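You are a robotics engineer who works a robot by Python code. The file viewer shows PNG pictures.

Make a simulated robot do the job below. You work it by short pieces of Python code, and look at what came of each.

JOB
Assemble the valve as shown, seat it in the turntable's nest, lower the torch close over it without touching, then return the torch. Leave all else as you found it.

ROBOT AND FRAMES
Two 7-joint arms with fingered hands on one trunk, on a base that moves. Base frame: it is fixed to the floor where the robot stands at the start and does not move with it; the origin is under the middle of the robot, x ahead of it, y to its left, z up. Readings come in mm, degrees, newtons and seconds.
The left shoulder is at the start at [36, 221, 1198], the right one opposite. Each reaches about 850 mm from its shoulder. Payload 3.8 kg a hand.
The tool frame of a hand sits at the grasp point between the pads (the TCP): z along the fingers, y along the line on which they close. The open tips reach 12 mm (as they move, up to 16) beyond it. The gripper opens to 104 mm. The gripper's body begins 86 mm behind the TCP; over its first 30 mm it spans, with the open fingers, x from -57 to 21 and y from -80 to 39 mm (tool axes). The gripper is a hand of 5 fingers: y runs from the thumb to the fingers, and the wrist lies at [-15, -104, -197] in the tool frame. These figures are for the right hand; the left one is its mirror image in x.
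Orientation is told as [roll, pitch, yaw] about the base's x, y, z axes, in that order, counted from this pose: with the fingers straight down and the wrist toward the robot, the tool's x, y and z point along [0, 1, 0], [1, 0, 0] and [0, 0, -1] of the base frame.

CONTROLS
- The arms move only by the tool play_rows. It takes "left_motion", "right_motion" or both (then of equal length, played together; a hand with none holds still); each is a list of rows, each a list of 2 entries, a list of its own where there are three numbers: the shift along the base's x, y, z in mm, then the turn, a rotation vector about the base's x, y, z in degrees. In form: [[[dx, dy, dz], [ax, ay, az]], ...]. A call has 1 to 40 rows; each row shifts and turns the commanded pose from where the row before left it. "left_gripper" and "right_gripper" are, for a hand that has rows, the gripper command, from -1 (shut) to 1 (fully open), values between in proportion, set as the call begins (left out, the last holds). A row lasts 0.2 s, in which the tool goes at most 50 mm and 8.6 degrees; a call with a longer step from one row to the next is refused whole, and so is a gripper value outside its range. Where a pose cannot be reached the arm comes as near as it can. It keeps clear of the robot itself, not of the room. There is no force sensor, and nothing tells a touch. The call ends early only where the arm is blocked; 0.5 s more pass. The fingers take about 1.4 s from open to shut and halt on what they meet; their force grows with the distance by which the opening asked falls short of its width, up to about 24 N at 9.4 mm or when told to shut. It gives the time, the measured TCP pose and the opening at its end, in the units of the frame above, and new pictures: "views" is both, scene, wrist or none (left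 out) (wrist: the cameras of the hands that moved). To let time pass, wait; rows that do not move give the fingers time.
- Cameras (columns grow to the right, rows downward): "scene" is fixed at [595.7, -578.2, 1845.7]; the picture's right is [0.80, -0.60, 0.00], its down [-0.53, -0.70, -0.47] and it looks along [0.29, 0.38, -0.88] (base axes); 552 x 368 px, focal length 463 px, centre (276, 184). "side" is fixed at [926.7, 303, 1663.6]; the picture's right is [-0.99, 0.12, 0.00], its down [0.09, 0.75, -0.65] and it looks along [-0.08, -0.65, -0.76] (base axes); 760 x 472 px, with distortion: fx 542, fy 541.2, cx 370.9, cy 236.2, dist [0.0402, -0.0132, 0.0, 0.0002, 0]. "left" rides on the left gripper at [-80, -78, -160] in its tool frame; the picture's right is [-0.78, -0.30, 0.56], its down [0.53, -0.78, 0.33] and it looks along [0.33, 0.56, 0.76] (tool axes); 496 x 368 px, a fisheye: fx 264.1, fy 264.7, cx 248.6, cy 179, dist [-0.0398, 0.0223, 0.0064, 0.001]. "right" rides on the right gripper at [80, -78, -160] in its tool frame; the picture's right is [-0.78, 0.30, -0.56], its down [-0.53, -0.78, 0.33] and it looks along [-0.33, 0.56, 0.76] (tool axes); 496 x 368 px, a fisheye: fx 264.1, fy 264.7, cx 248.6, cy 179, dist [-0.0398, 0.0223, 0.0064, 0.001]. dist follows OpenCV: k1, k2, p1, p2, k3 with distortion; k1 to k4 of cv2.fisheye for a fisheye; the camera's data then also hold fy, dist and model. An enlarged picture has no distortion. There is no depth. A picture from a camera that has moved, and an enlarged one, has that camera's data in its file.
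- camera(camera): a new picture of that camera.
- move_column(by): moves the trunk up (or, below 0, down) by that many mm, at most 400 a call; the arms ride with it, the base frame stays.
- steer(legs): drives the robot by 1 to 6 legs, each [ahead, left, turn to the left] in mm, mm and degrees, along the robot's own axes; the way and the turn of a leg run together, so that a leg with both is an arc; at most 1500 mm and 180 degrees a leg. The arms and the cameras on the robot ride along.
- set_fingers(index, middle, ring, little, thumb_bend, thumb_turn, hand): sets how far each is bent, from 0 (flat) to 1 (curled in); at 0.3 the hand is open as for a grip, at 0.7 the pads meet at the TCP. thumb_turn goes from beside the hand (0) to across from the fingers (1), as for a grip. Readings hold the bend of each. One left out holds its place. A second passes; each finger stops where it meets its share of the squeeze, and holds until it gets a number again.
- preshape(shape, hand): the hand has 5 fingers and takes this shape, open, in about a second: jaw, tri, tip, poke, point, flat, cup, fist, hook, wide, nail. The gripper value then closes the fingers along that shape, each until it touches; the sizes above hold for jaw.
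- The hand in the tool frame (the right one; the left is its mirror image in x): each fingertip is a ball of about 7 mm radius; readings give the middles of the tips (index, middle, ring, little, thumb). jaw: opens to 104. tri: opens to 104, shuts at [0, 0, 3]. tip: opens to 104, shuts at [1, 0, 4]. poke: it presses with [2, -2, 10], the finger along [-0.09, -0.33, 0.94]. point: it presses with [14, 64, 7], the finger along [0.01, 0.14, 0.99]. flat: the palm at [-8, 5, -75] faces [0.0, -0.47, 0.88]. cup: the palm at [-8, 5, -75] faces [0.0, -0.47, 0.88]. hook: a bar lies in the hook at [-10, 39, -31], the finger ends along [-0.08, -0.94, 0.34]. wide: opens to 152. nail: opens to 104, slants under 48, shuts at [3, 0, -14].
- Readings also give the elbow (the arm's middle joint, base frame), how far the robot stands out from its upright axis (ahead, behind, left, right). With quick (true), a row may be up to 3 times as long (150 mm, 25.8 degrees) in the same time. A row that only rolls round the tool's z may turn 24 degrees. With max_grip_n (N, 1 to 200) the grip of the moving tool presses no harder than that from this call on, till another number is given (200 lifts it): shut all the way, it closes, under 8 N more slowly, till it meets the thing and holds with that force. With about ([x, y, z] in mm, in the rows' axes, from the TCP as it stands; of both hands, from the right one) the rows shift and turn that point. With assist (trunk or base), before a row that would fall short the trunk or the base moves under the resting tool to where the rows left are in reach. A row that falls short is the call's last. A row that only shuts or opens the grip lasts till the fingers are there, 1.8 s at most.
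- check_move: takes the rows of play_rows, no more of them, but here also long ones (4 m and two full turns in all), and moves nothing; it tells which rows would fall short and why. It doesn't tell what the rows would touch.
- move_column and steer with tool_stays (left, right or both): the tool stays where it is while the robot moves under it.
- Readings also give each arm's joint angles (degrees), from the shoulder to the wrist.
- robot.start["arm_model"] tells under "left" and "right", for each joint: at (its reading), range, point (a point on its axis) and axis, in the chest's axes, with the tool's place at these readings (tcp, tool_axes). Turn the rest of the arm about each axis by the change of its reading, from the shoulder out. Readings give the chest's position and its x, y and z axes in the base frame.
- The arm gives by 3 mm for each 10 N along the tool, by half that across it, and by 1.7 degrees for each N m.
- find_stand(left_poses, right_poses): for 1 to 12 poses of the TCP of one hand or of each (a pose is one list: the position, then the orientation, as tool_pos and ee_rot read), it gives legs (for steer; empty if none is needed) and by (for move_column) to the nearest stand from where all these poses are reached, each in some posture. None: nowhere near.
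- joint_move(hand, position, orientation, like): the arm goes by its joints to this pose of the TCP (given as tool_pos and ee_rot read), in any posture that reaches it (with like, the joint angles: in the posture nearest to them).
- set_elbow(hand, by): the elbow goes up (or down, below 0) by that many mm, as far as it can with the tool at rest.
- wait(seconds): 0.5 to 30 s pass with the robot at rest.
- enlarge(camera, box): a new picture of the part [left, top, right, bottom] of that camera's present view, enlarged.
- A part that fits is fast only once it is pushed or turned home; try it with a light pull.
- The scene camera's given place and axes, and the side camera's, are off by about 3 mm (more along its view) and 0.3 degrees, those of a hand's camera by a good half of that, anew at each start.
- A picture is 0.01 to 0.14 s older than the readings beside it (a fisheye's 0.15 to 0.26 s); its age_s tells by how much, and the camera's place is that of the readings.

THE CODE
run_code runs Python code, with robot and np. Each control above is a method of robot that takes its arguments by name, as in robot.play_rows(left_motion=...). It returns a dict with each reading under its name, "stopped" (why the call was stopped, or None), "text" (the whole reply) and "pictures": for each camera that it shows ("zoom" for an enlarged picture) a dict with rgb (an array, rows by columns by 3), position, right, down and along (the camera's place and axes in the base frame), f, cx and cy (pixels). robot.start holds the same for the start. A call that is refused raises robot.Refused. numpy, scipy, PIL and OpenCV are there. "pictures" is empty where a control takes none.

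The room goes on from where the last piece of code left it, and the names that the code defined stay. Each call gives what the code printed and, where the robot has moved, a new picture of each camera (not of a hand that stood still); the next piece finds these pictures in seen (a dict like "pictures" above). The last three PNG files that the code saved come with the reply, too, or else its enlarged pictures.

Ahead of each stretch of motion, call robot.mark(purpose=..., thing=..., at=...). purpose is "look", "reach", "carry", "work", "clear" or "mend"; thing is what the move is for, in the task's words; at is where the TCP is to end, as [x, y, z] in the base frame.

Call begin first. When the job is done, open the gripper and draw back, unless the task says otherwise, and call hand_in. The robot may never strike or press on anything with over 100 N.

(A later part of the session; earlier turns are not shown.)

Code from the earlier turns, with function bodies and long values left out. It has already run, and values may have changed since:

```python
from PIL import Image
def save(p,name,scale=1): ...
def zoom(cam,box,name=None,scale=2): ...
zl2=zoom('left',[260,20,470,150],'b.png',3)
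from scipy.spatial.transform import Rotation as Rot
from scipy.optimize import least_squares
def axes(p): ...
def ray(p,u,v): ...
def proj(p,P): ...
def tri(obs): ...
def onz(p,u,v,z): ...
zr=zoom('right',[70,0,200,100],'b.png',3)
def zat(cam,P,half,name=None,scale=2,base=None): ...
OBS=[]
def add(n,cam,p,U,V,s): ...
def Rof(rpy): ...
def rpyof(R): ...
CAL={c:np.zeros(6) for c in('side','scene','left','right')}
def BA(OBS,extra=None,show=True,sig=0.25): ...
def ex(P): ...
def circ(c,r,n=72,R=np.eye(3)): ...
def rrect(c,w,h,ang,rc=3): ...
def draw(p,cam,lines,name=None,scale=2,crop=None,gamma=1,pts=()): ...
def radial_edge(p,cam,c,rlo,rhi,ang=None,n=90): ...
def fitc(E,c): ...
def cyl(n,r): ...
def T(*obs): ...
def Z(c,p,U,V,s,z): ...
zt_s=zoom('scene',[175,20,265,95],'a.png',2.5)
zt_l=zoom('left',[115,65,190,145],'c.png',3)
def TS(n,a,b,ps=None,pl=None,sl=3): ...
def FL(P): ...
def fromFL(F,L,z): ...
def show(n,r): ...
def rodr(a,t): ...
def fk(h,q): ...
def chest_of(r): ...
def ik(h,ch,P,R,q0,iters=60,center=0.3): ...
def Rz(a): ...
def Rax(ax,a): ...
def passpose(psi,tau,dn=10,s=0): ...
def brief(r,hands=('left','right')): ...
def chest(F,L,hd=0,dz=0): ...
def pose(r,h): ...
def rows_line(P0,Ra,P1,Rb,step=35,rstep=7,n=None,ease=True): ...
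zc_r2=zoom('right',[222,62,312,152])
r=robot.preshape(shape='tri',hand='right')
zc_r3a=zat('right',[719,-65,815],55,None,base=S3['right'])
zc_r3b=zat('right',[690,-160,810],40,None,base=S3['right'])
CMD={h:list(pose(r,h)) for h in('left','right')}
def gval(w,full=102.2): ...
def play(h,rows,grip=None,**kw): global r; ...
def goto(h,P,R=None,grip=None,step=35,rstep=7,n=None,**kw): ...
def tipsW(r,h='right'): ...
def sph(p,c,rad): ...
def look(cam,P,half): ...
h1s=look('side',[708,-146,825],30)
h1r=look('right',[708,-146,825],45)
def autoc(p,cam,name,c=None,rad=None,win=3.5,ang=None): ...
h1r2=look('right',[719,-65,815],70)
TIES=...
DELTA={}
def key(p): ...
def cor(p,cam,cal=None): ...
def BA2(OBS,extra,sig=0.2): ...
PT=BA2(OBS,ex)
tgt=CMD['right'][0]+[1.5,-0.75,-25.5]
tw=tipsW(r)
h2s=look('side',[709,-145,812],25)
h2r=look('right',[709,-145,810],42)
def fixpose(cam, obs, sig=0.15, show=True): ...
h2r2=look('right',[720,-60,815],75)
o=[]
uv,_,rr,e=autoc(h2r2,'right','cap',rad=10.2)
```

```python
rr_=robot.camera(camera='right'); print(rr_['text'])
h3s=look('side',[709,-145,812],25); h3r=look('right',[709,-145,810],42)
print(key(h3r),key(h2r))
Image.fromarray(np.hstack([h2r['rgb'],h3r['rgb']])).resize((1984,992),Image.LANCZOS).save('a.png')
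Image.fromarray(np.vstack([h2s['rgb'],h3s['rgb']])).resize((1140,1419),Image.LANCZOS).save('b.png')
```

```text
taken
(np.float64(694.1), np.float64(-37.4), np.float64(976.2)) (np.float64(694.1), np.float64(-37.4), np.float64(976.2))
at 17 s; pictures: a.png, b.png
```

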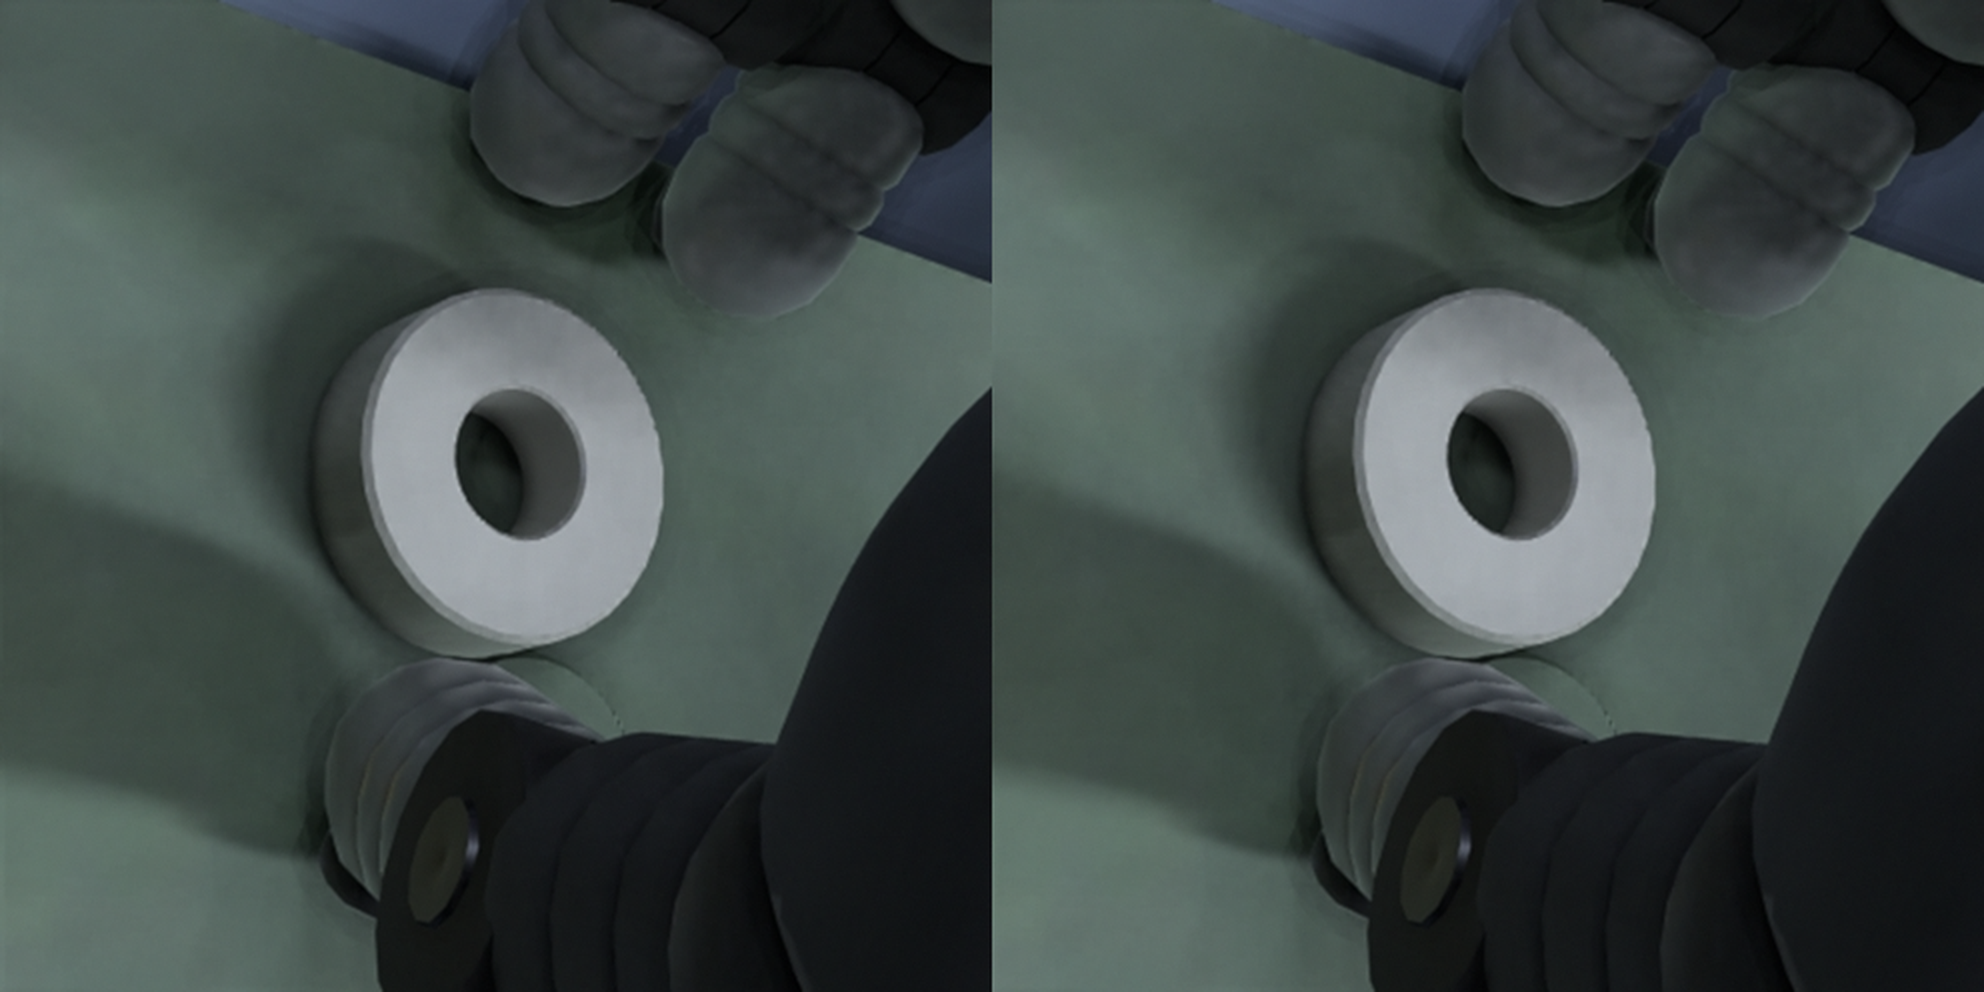

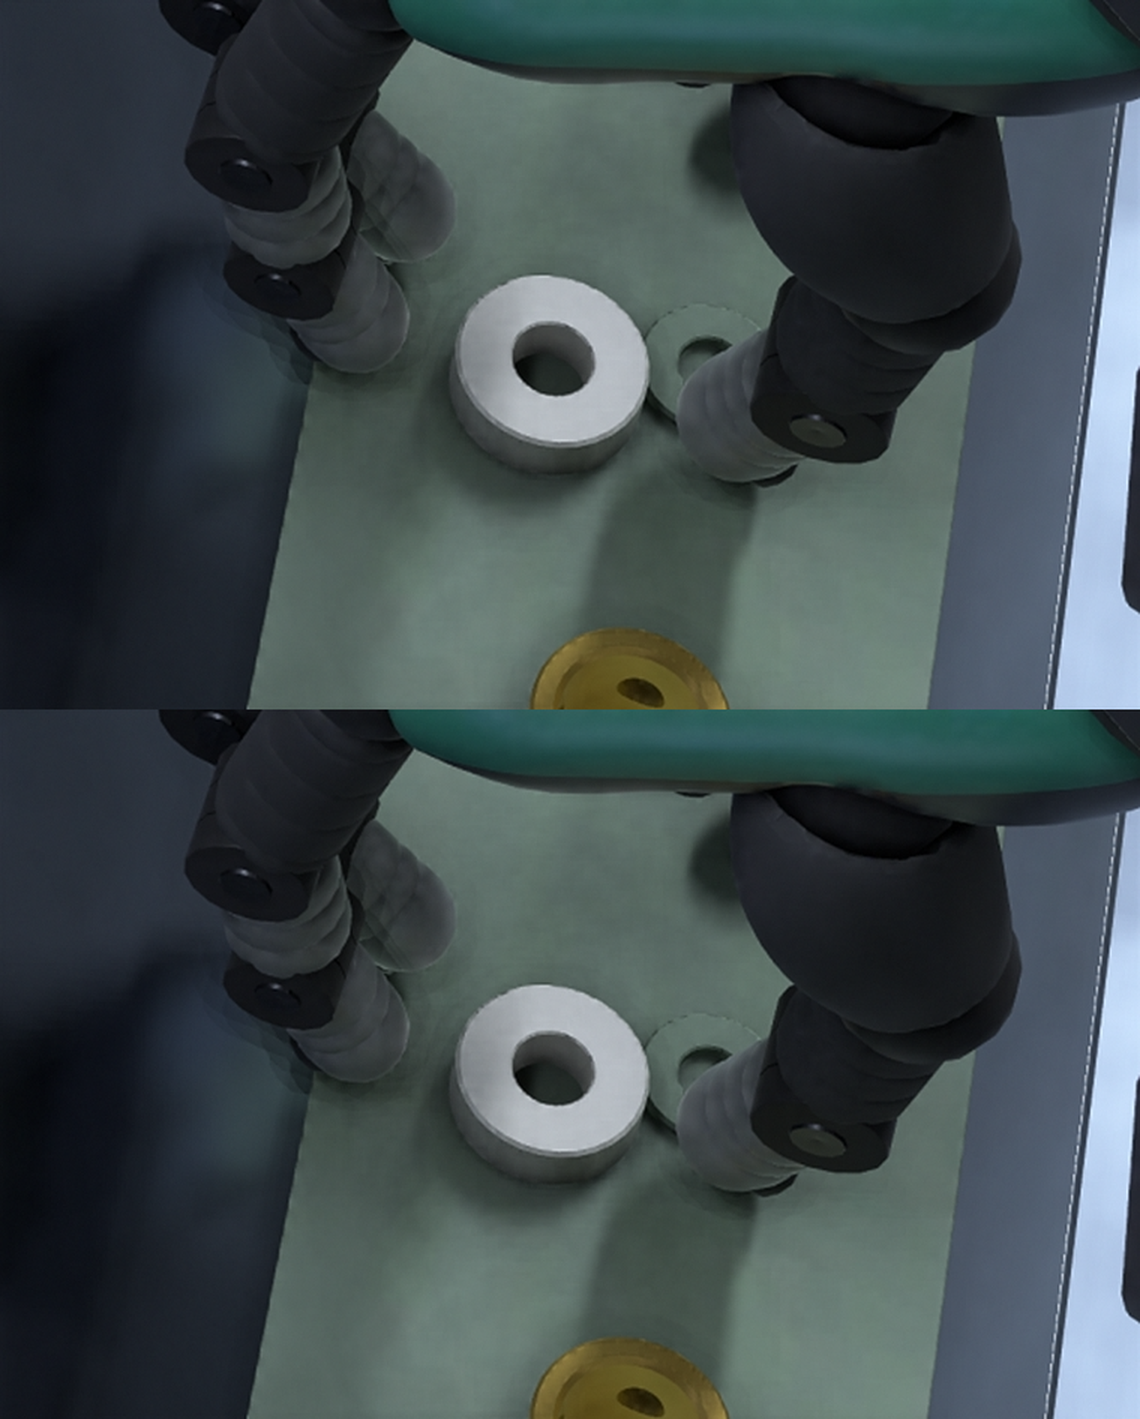

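```python
ZR=[[0,0,0],[0,0,0]]
play('right',[[[0.3,0.7,-1.5],[0,0,0]]])
play('right',[ZR],grip=-1,max_grip_n=6)
h4s=look('side',[709,-145,812],25); h4r=look('right',[709,-145,810],42)
save(h4s,'a.png',2); save(h4r,'b.png',2.5)
```

```text
t 17.1 stop None | cmd [ 709.58 -145.65  814.  ] [  0.   0. -35.] | read [ 709.7 -146.9  815.3] [0.0, 0.0, -35.1] gap 34.1
 tips [[10.3, 23.9, 3.8], [-7.7, 23.9, 4.3], [-25.2, -6.1, -55.7], [-35.7, -8.0, -61.7], [0.1, -24.7, 3.4]] q [5.4, 12.0, -44.3, 96.0, -20.4, -72.4, 63.0]
t 19.2 stop None | cmd [ 709.58 -145.65  814.  ] [  0.   0. -35.] | read [ 711.  -146.6  814.4] [0.1, 0.2, -35.1] gap 17.0
 tips [[9.0, 13.1, 2.8], [-9.3, 10.4, 4.2], [-24.8, -7.6, -62.3], [-35.8, -7.2, -68.0], [0.5, -20.2, 3.4]] q [5.5, 12.0, -44.3, 96.1, -20.4, -72.4, 62.9]
at 19 s; pictures: scene, right, side, a.png, b.png
```

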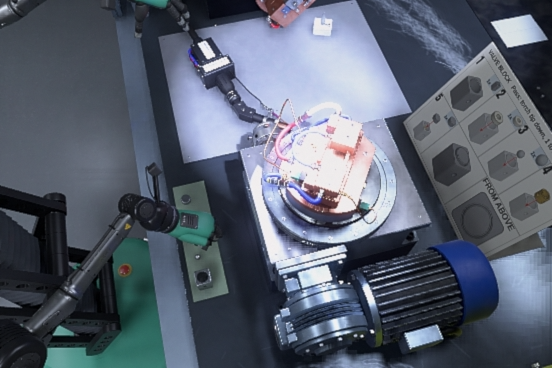

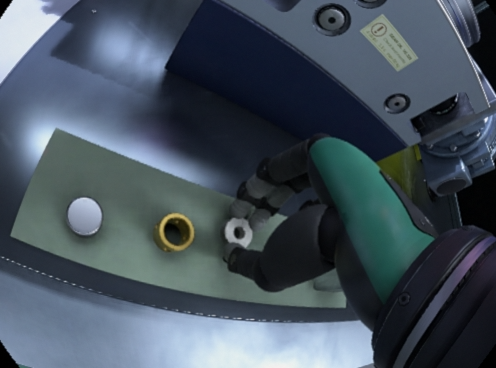

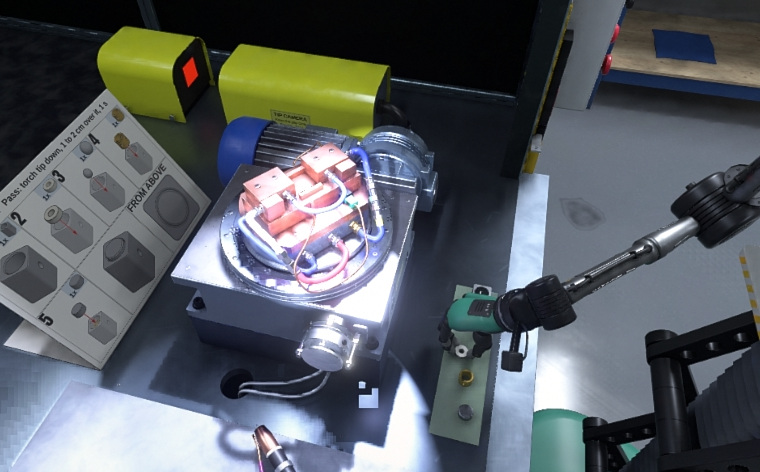

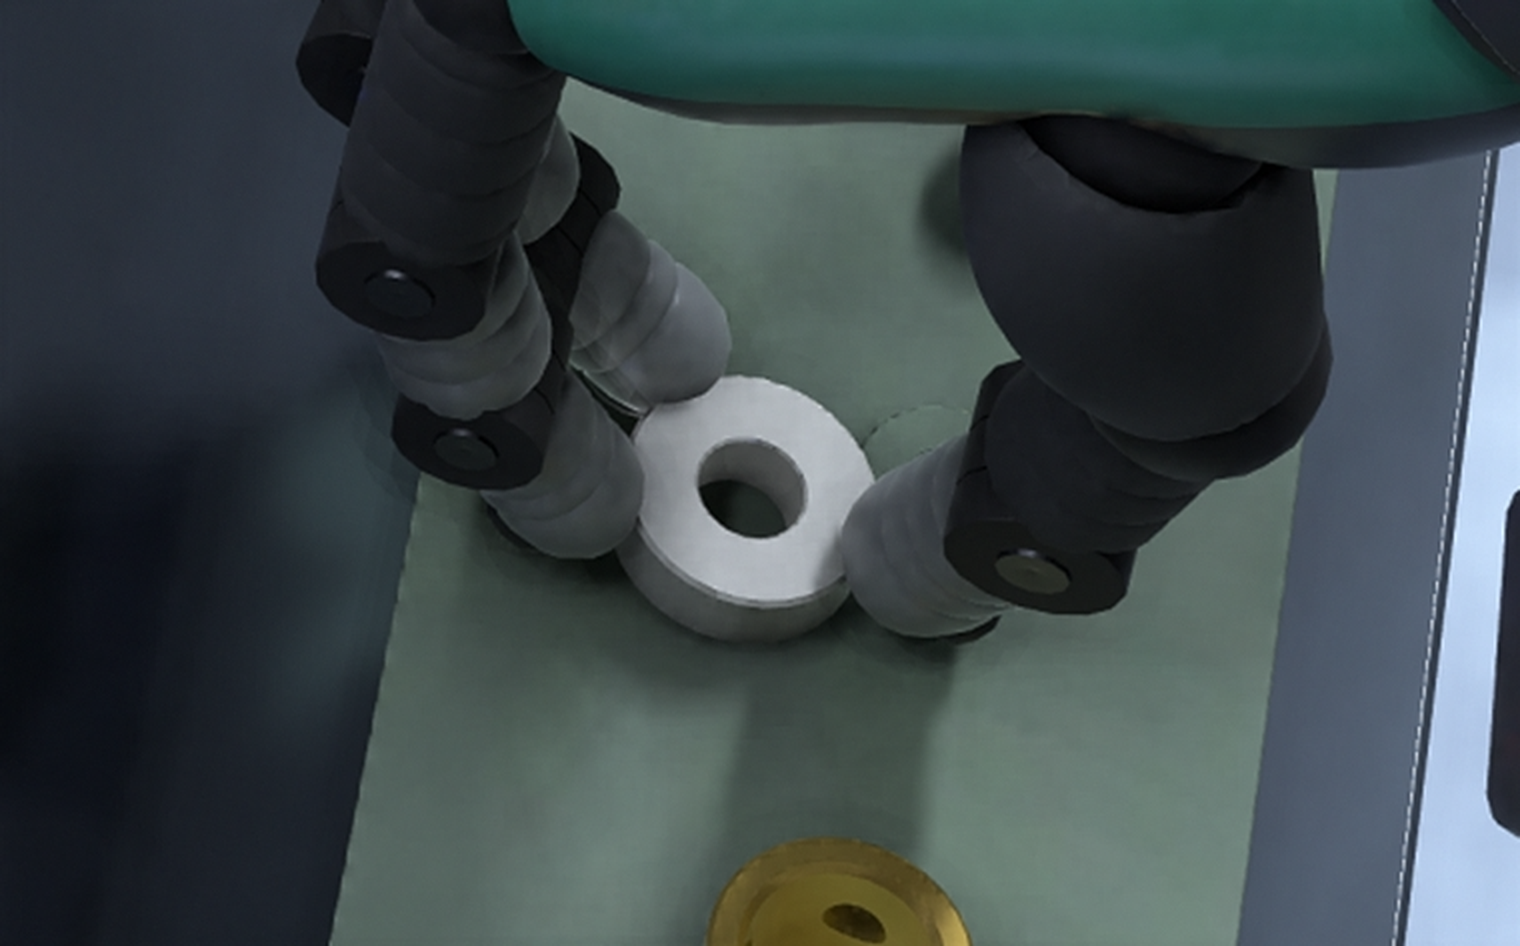

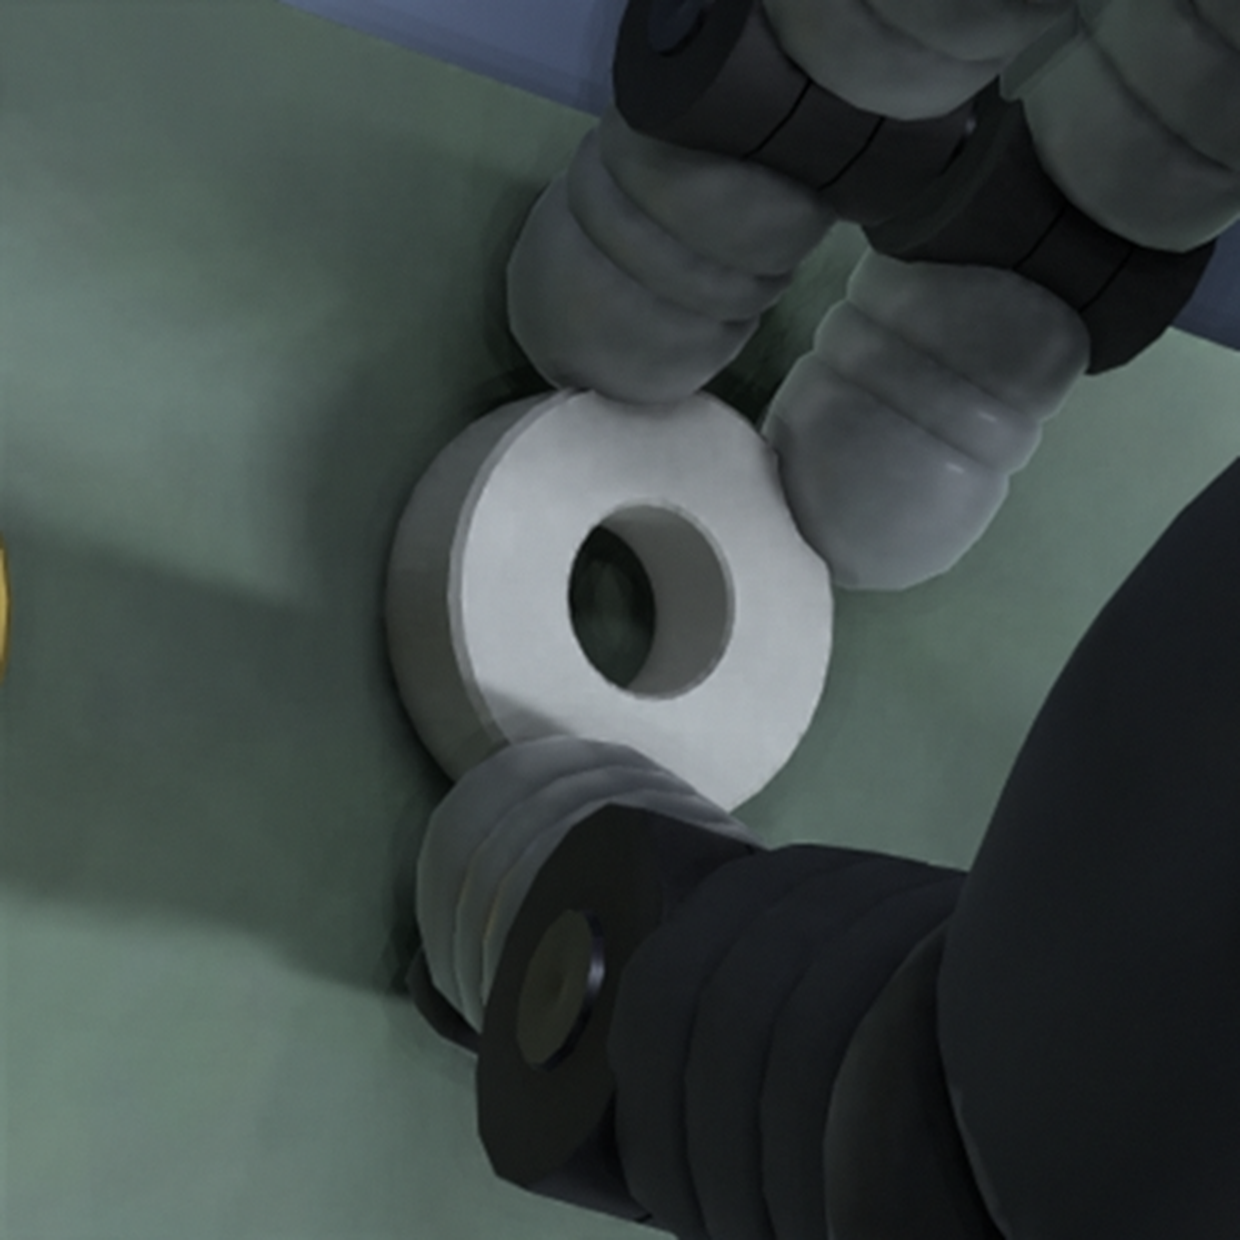

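```python
from scipy.interpolate import CubicSpline, PchipInterpolator
def path_rows(P0,Ra,wps,vmax=30,rmax=6.5,ramp=2.0,vfirst=None):
    # smooth path through waypoints [(P,R or None)], eased at both ends
    Ps=[np.array(P0,float)]+[np.array(w[0],float) for w in wps]; Rs=[Ra]
    for w in wps: Rs.append(Rs[-1] if w[1] is None else w[1])
    seg=[max(np.linalg.norm(Ps[i+1]-Ps[i])/vmax,np.degrees(Rot.from_matrix(Rs[i+1]@Rs[i].T).magnitude())/rmax,0.3) for i in range(len(wps))]
    s=np.r_[0,np.cumsum(seg)]; fp=PchipInterpolator(s,np.array(Ps))
    from scipy.spatial.transform import Slerp
    fr=Slerp(s,Rot.from_matrix(np.array(Rs)))
    n=int(np.ceil(s[-1]+ramp)); 
    while True:
        k=np.arange(n)+0.5; w=np.minimum(1,np.minimum(k,n-k)/ramp); t=np.r_[0,np.cumsum(w)]; t=np.clip(t/t[-1]*s[-1],0,s[-1])
        PP=fp(t); RR=fr(t); rows=[[(PP[i+1]-PP[i]).tolist(),(RR[i+1]*RR[i].inv()).as_rotvec(degrees=True).tolist()] for i in range(n)]
        if max(np.linalg.norm(a) for a,b in rows)<min(49,vmax*1.4) and max(np.linalg.norm(b) for a,b in rows)<8.5: return rows
        n+=1
def via(h,wps,grip=None,vmax=30,rmax=6.5,ramp=2.0,**kw):
    return play(h,path_rows(CMD[h][0],CMD[h][1],wps,vmax,rmax,ramp),grip,**kw)
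uv,cs,rr,e=autoc(h4s,'side','seat',rad=5); print(cs,rr,e)
off=cs-CMD['right'][0]; print('seat top centre - cmd',off)
bore=PT['bore'].copy()
hov=bore+[0,0,8+10]-off
robot.mark(purpose='carry',thing='white seat',at=(hov-[0,0,11.5]).round(1).tolist())
P0=CMD['right'][0]
via('right',[(P0+[0,0,18],None),(0.6*P0+0.4*hov+[0,0,36],None),(hov,None)],vmax=24)
h5s=look('side',bore+[0,0,8],27); h5r=look('right',bore+[0,0,12],48)
save(h5s,'a.png',2); save(h5r,'b.png',2.5)
```

```text
[ 708.16 -144.5   810.2 ] 5.0929869237290015 0.04826739388033463
seat top centre - cmd [-1.42  1.15 -3.8 ]
t 21.3 stop None | cmd [ 653.72 -239.42  867.15] [  0.   0. -35.] | read [ 653.7 -240.1  867.6] [0.1, 0.2, -35.1] gap 0.2
 tips [[9.5, 2.1, 4.6], [-9.5, 2.4, 4.3], [-24.8, -6.7, -58.7], [-35.3, -8.4, -64.7], [-0.5, -5.3, 3.3]] q [-3.3, 28.6, -32.9, 116.6, -8.7, -74.5, 56.2]
at 21 s; pictures: scene, right, side, a.png, b.png
```

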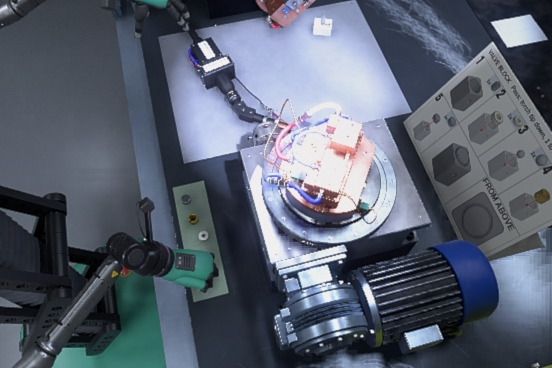

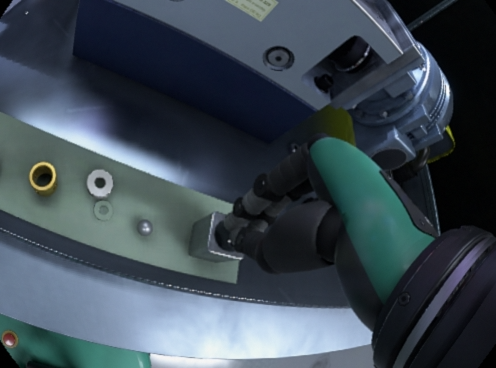

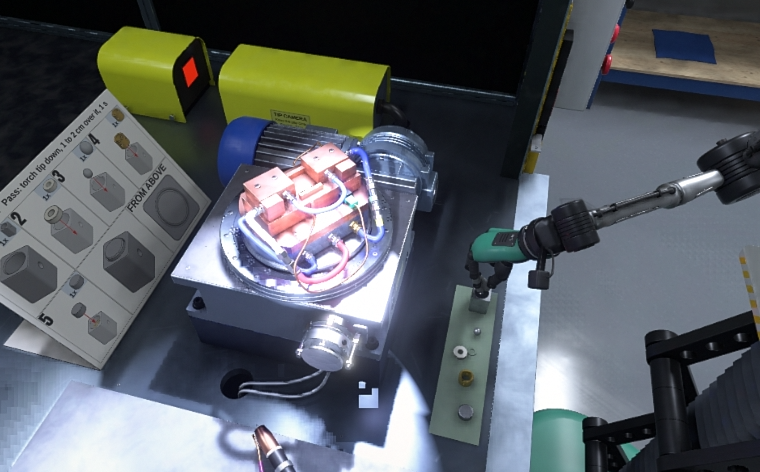

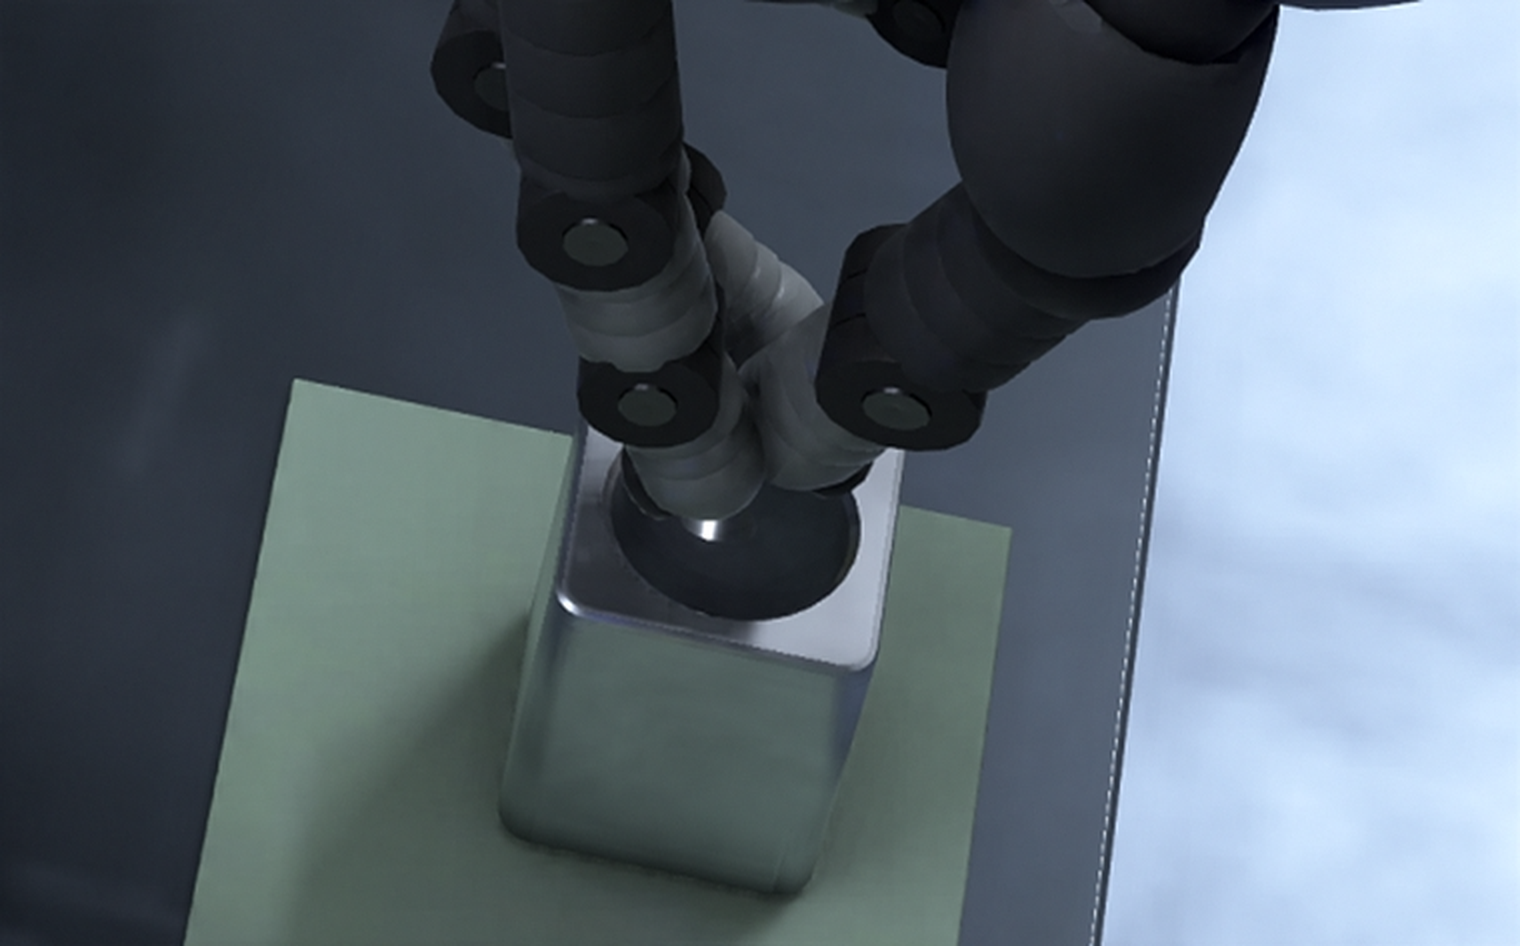

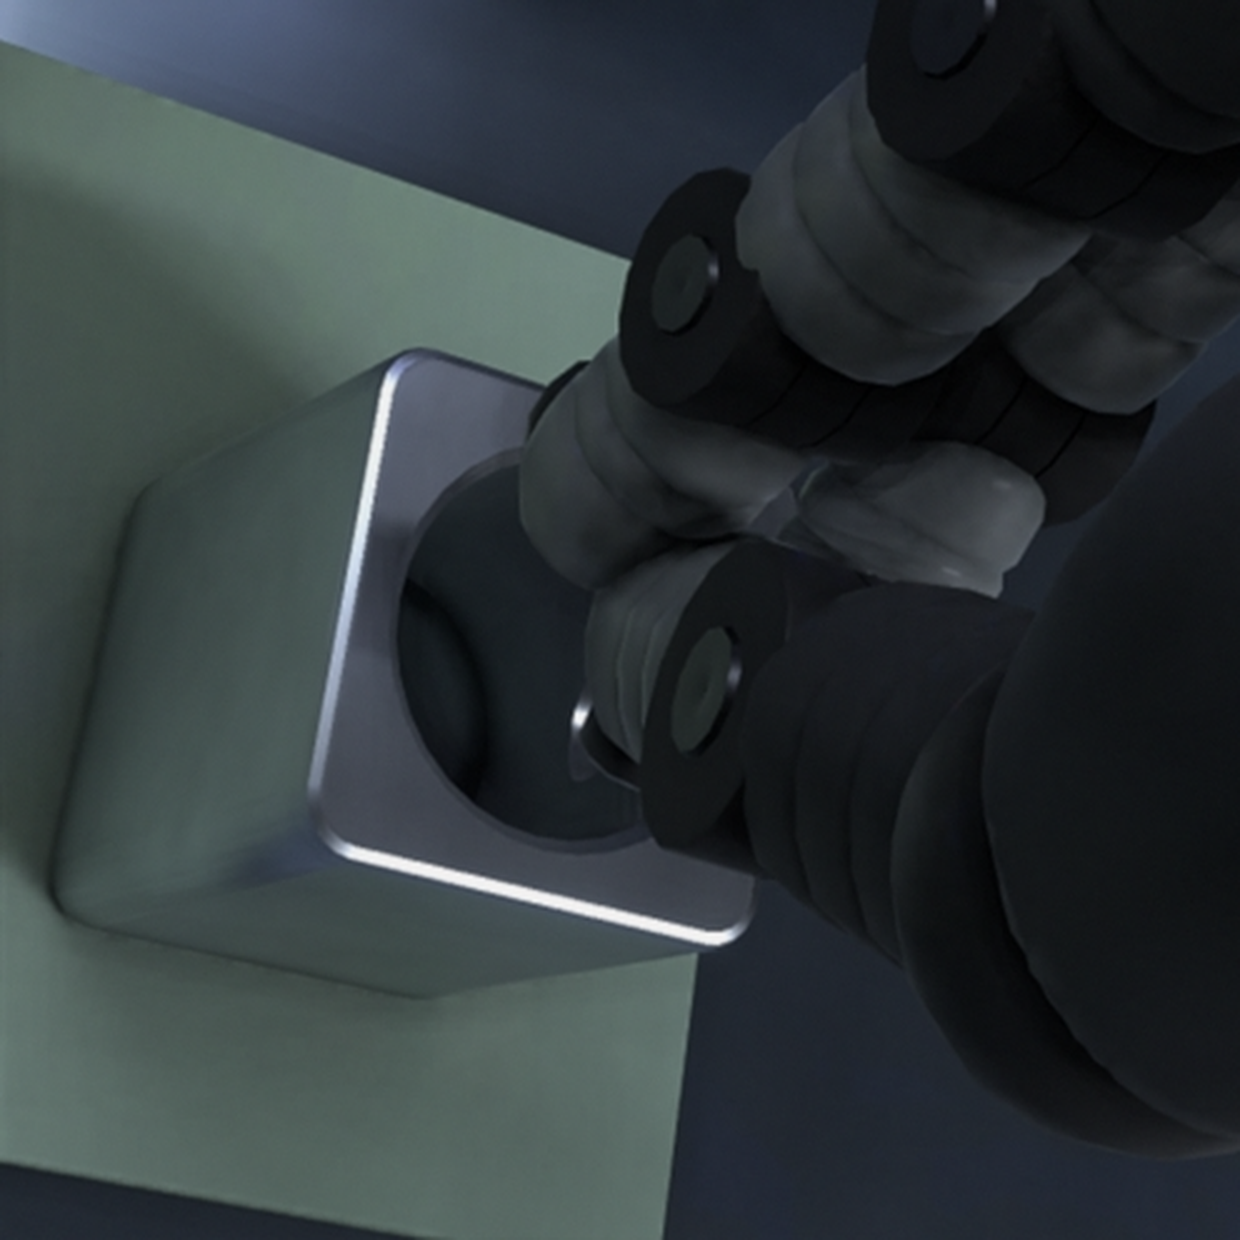

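```python
s5=look('side',[709,-145,810],25); c5=look('scene',[709,-145,810],22)
uv1,cs1,rr,e=autoc(s5,'side','seat',rad=5); print(cs1,rr,e)
uv2,cs2,rr,e=autoc(c5,'scene','seat',rad=5); print(cs2,rr,e)
X,e=tri([(cor(s5,'side'),*uv1),(cor(c5,'scene'),*uv2)]); print(X,e)
# hand pose at the failed grip: from the seat in both pictures, and the old cage/cap views
o=[]
uv,_,rr,e=autoc(h4r,'right','seat',c=cs,rad=5); o.append((h4r,*uv,cs)); print(rr,e)
fixpose('right',o)
print('thumb screw',T(('side',h4s,1033,571,2),('right',h4r,558,989,2.5)))
print('index',T(('side',h4s,570,486,2),('right',h4r,630,284,2.5)))
print('middle',T(('side',h4s,659,332,2),('right',h4r,888,470,2.5)))
save(s5,'a.png',1.5)
```

```text
[ 710.65 -143.    810.2 ] 5.007457015795579 0.02454428446523549
[ 710.58 -143.16  810.2 ] 5.051711119424349 0.046524377010162876
[ 710.6  -143.09  810.03] [0.0, 0.0]
5.156631733697064 0.04340972584270464
delta [-2.1  -0.17 -0.04 -0.    0.03  0.02] res [0.07]
thumb screw (array([ 690.45, -122.06,  831.22]), [0.04, 0.04])
index (array([ 725.2 , -146.28,  811.34]), [0.01, 0.01])
middle (array([ 713.29, -161.06,  811.3 ]), [0.04, 0.04])
at 21 s; pictures: a.png
```

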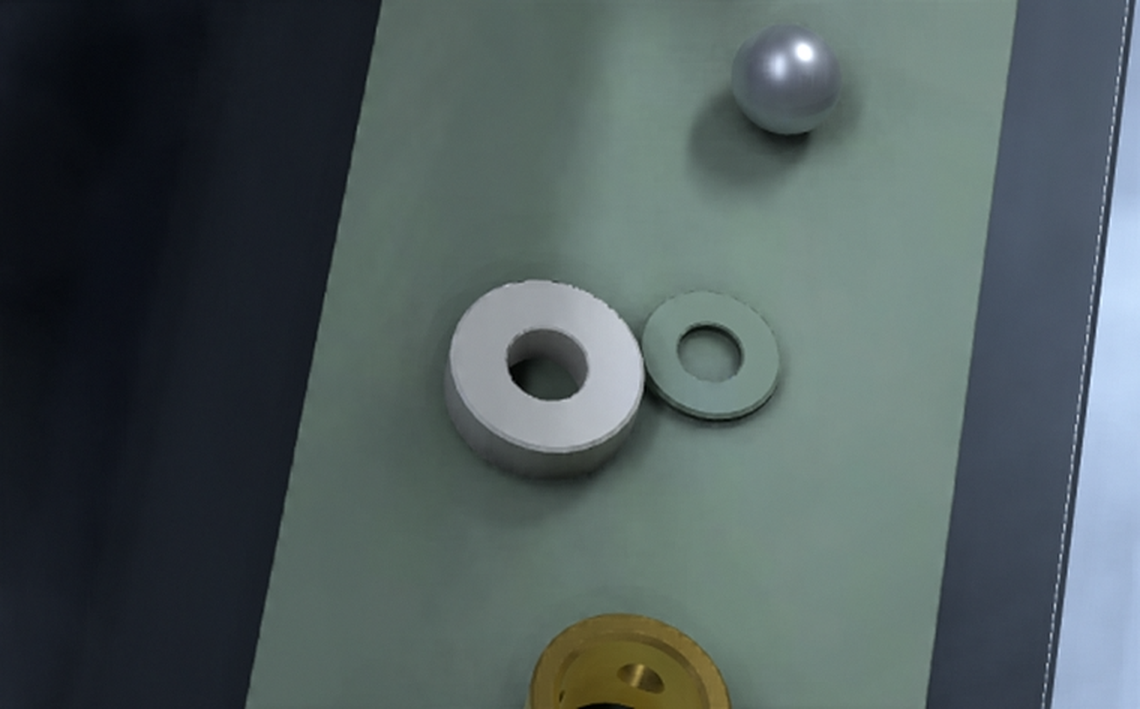

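```python
seat=np.array([710.6,-143.1,810.2])
tgt=np.array([seat[0]+0.2,seat[1]-0.1,811.2]); RG=Rof([0,0,-40])
robot.mark(purpose='mend',thing='white seat',at=tgt.round(1).tolist())
P0=CMD['right'][0]
via('right',[(0.45*P0+0.55*tgt+[0,0,24],None),(tgt+[0,0,20],RG),(tgt,None)],grip=gval(34),vmax=22,ramp=2.5)
h6s=look('side',seat,25); h6r=look('right',seat,42); h6r2=look('right',[720,-60,815],75)
o=[]
uv,_,rr,e=autoc(h6r,'right','seat',c=seat,rad=5); o.append((h6r,*uv,seat)); print(rr,e)
uv,_,rr,e=autoc(h6r2,'right','cage',rad=11.3); o.append((h6r2,*uv,PT['cage'])); print(rr,e)
uv,_,rr,e=autoc(h6r2,'right','cap',rad=10.3); o.append((h6r2,*uv,PT['cap'])); print(rr,e)
fixpose('right',o)
print('cam h2',cor(h2r,'right')['position'],'cam h6',cor(h6r,'right')['position'])
save(h6s,'a.png',2); save(h6r,'b.png',2.5)
```

```text
t 23.5 stop None | cmd [ 710.8 -143.2  811.2] [  0.   0. -40.] | read [ 711.8 -143.6  813.3] [-0.1, 0.0, -39.8] gap 33.9
 tips [[8.5, 24.2, 3.0], [-8.8, 23.8, 4.1], [-24.8, -7.0, -54.6], [-35.6, -8.4, -62.9], [-0.2, -25.9, 2.8]] q [7.6, 11.6, -46.9, 94.3, -21.3, -75.8, 69.3]
5.148833552679998 0.0536416894296865
11.507208377724385 0.02569097149502486
10.52661339809765 0.04656267032110861
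delta [-0.94  0.96 -0.32 -0.04  0.02  0.01] res [0.09 0.14 0.07]
cam h2 [693.89 -36.58 976.55] cam h6 [704.02 -32.49 973.91]
at 24 s; pictures: scene, right, side, a.png, b.png
```

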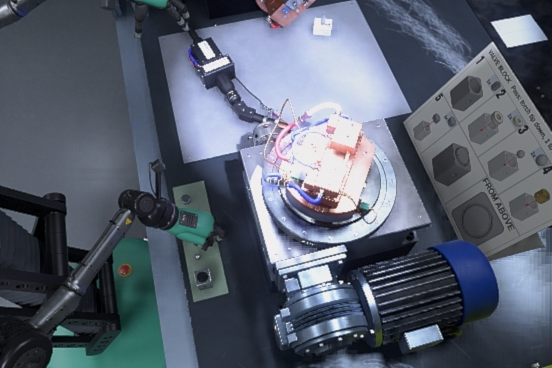

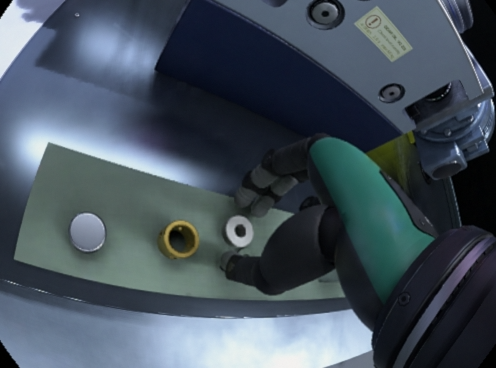

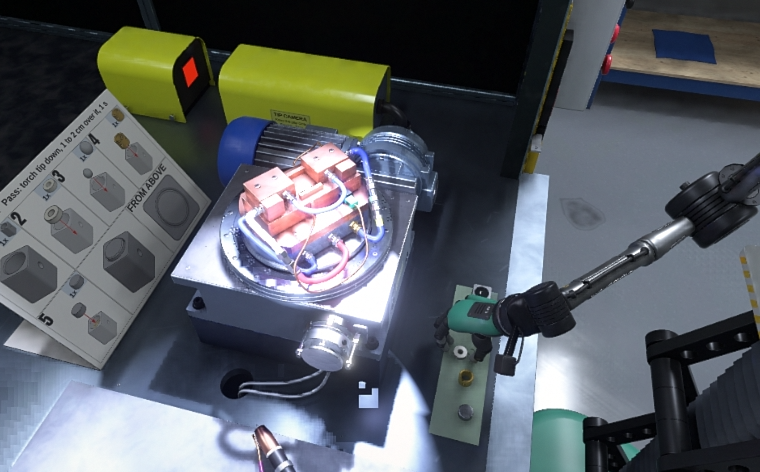

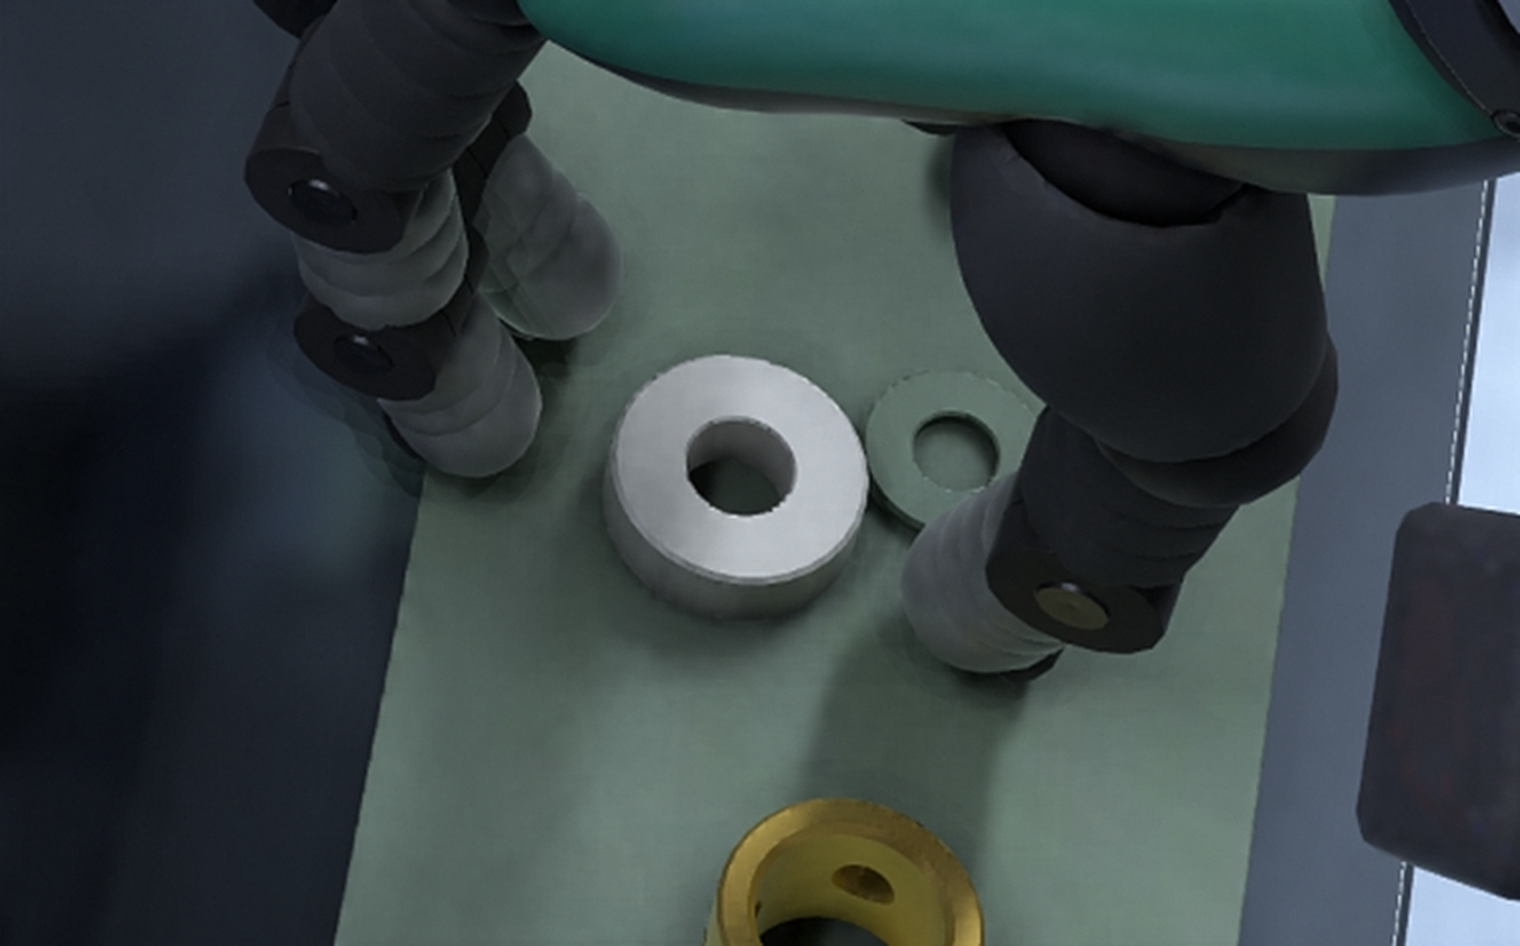

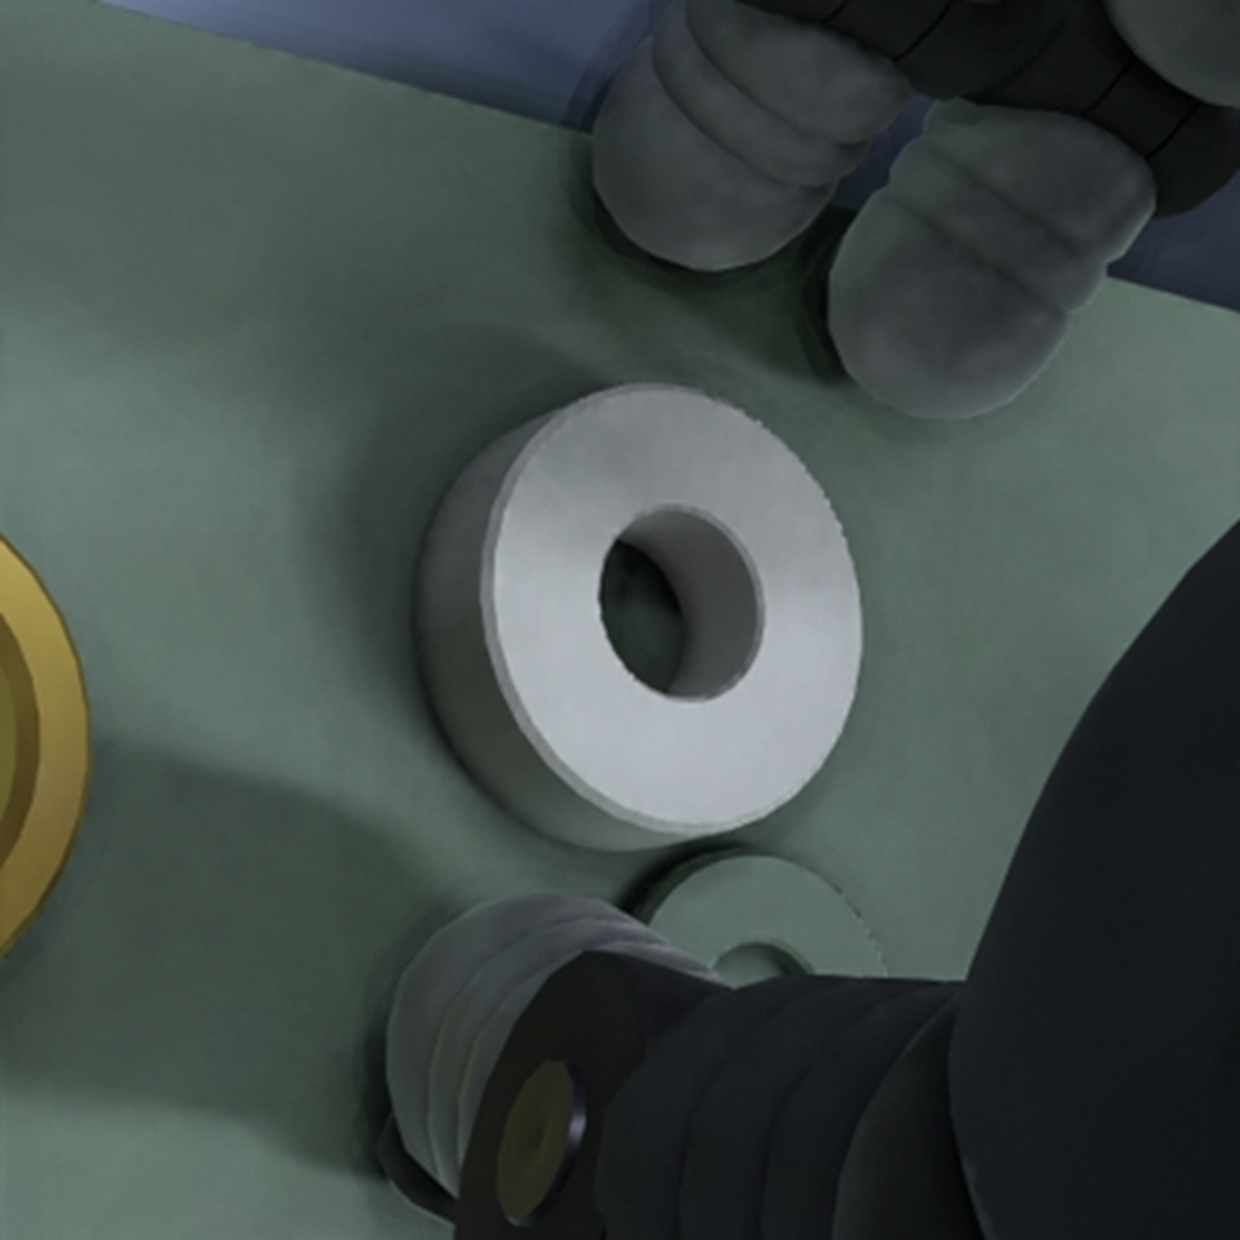

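```python
play('right',[ZR],grip=-1,max_grip_n=5)
h7s=look('side',seat,25); h7r=look('right',seat,42)
save(h7s,'a.png',2); save(h7r,'b.png',2.5); print(r['right_bend'])
```

```text
t 24.2 stop None | cmd [ 710.8 -143.2  811.2] [  0.   0. -40.] | read [ 711.3 -142.5  812.7] [0.2, 0.2, -39.8] gap 20.9
 tips [[9.2, 15.9, 3.6], [-9.3, 15.1, 4.5], [-24.8, -7.0, -54.6], [-35.6, -8.4, -62.9], [-1.4, -21.0, 3.3]] q [7.6, 11.5, -46.9, 94.4, -21.1, -75.9, 69.2]
[0.63, 0.64, 0.95, 0.96, 0.61, 1.0]
at 24 s; pictures: scene, right, side, a.png, b.png
```

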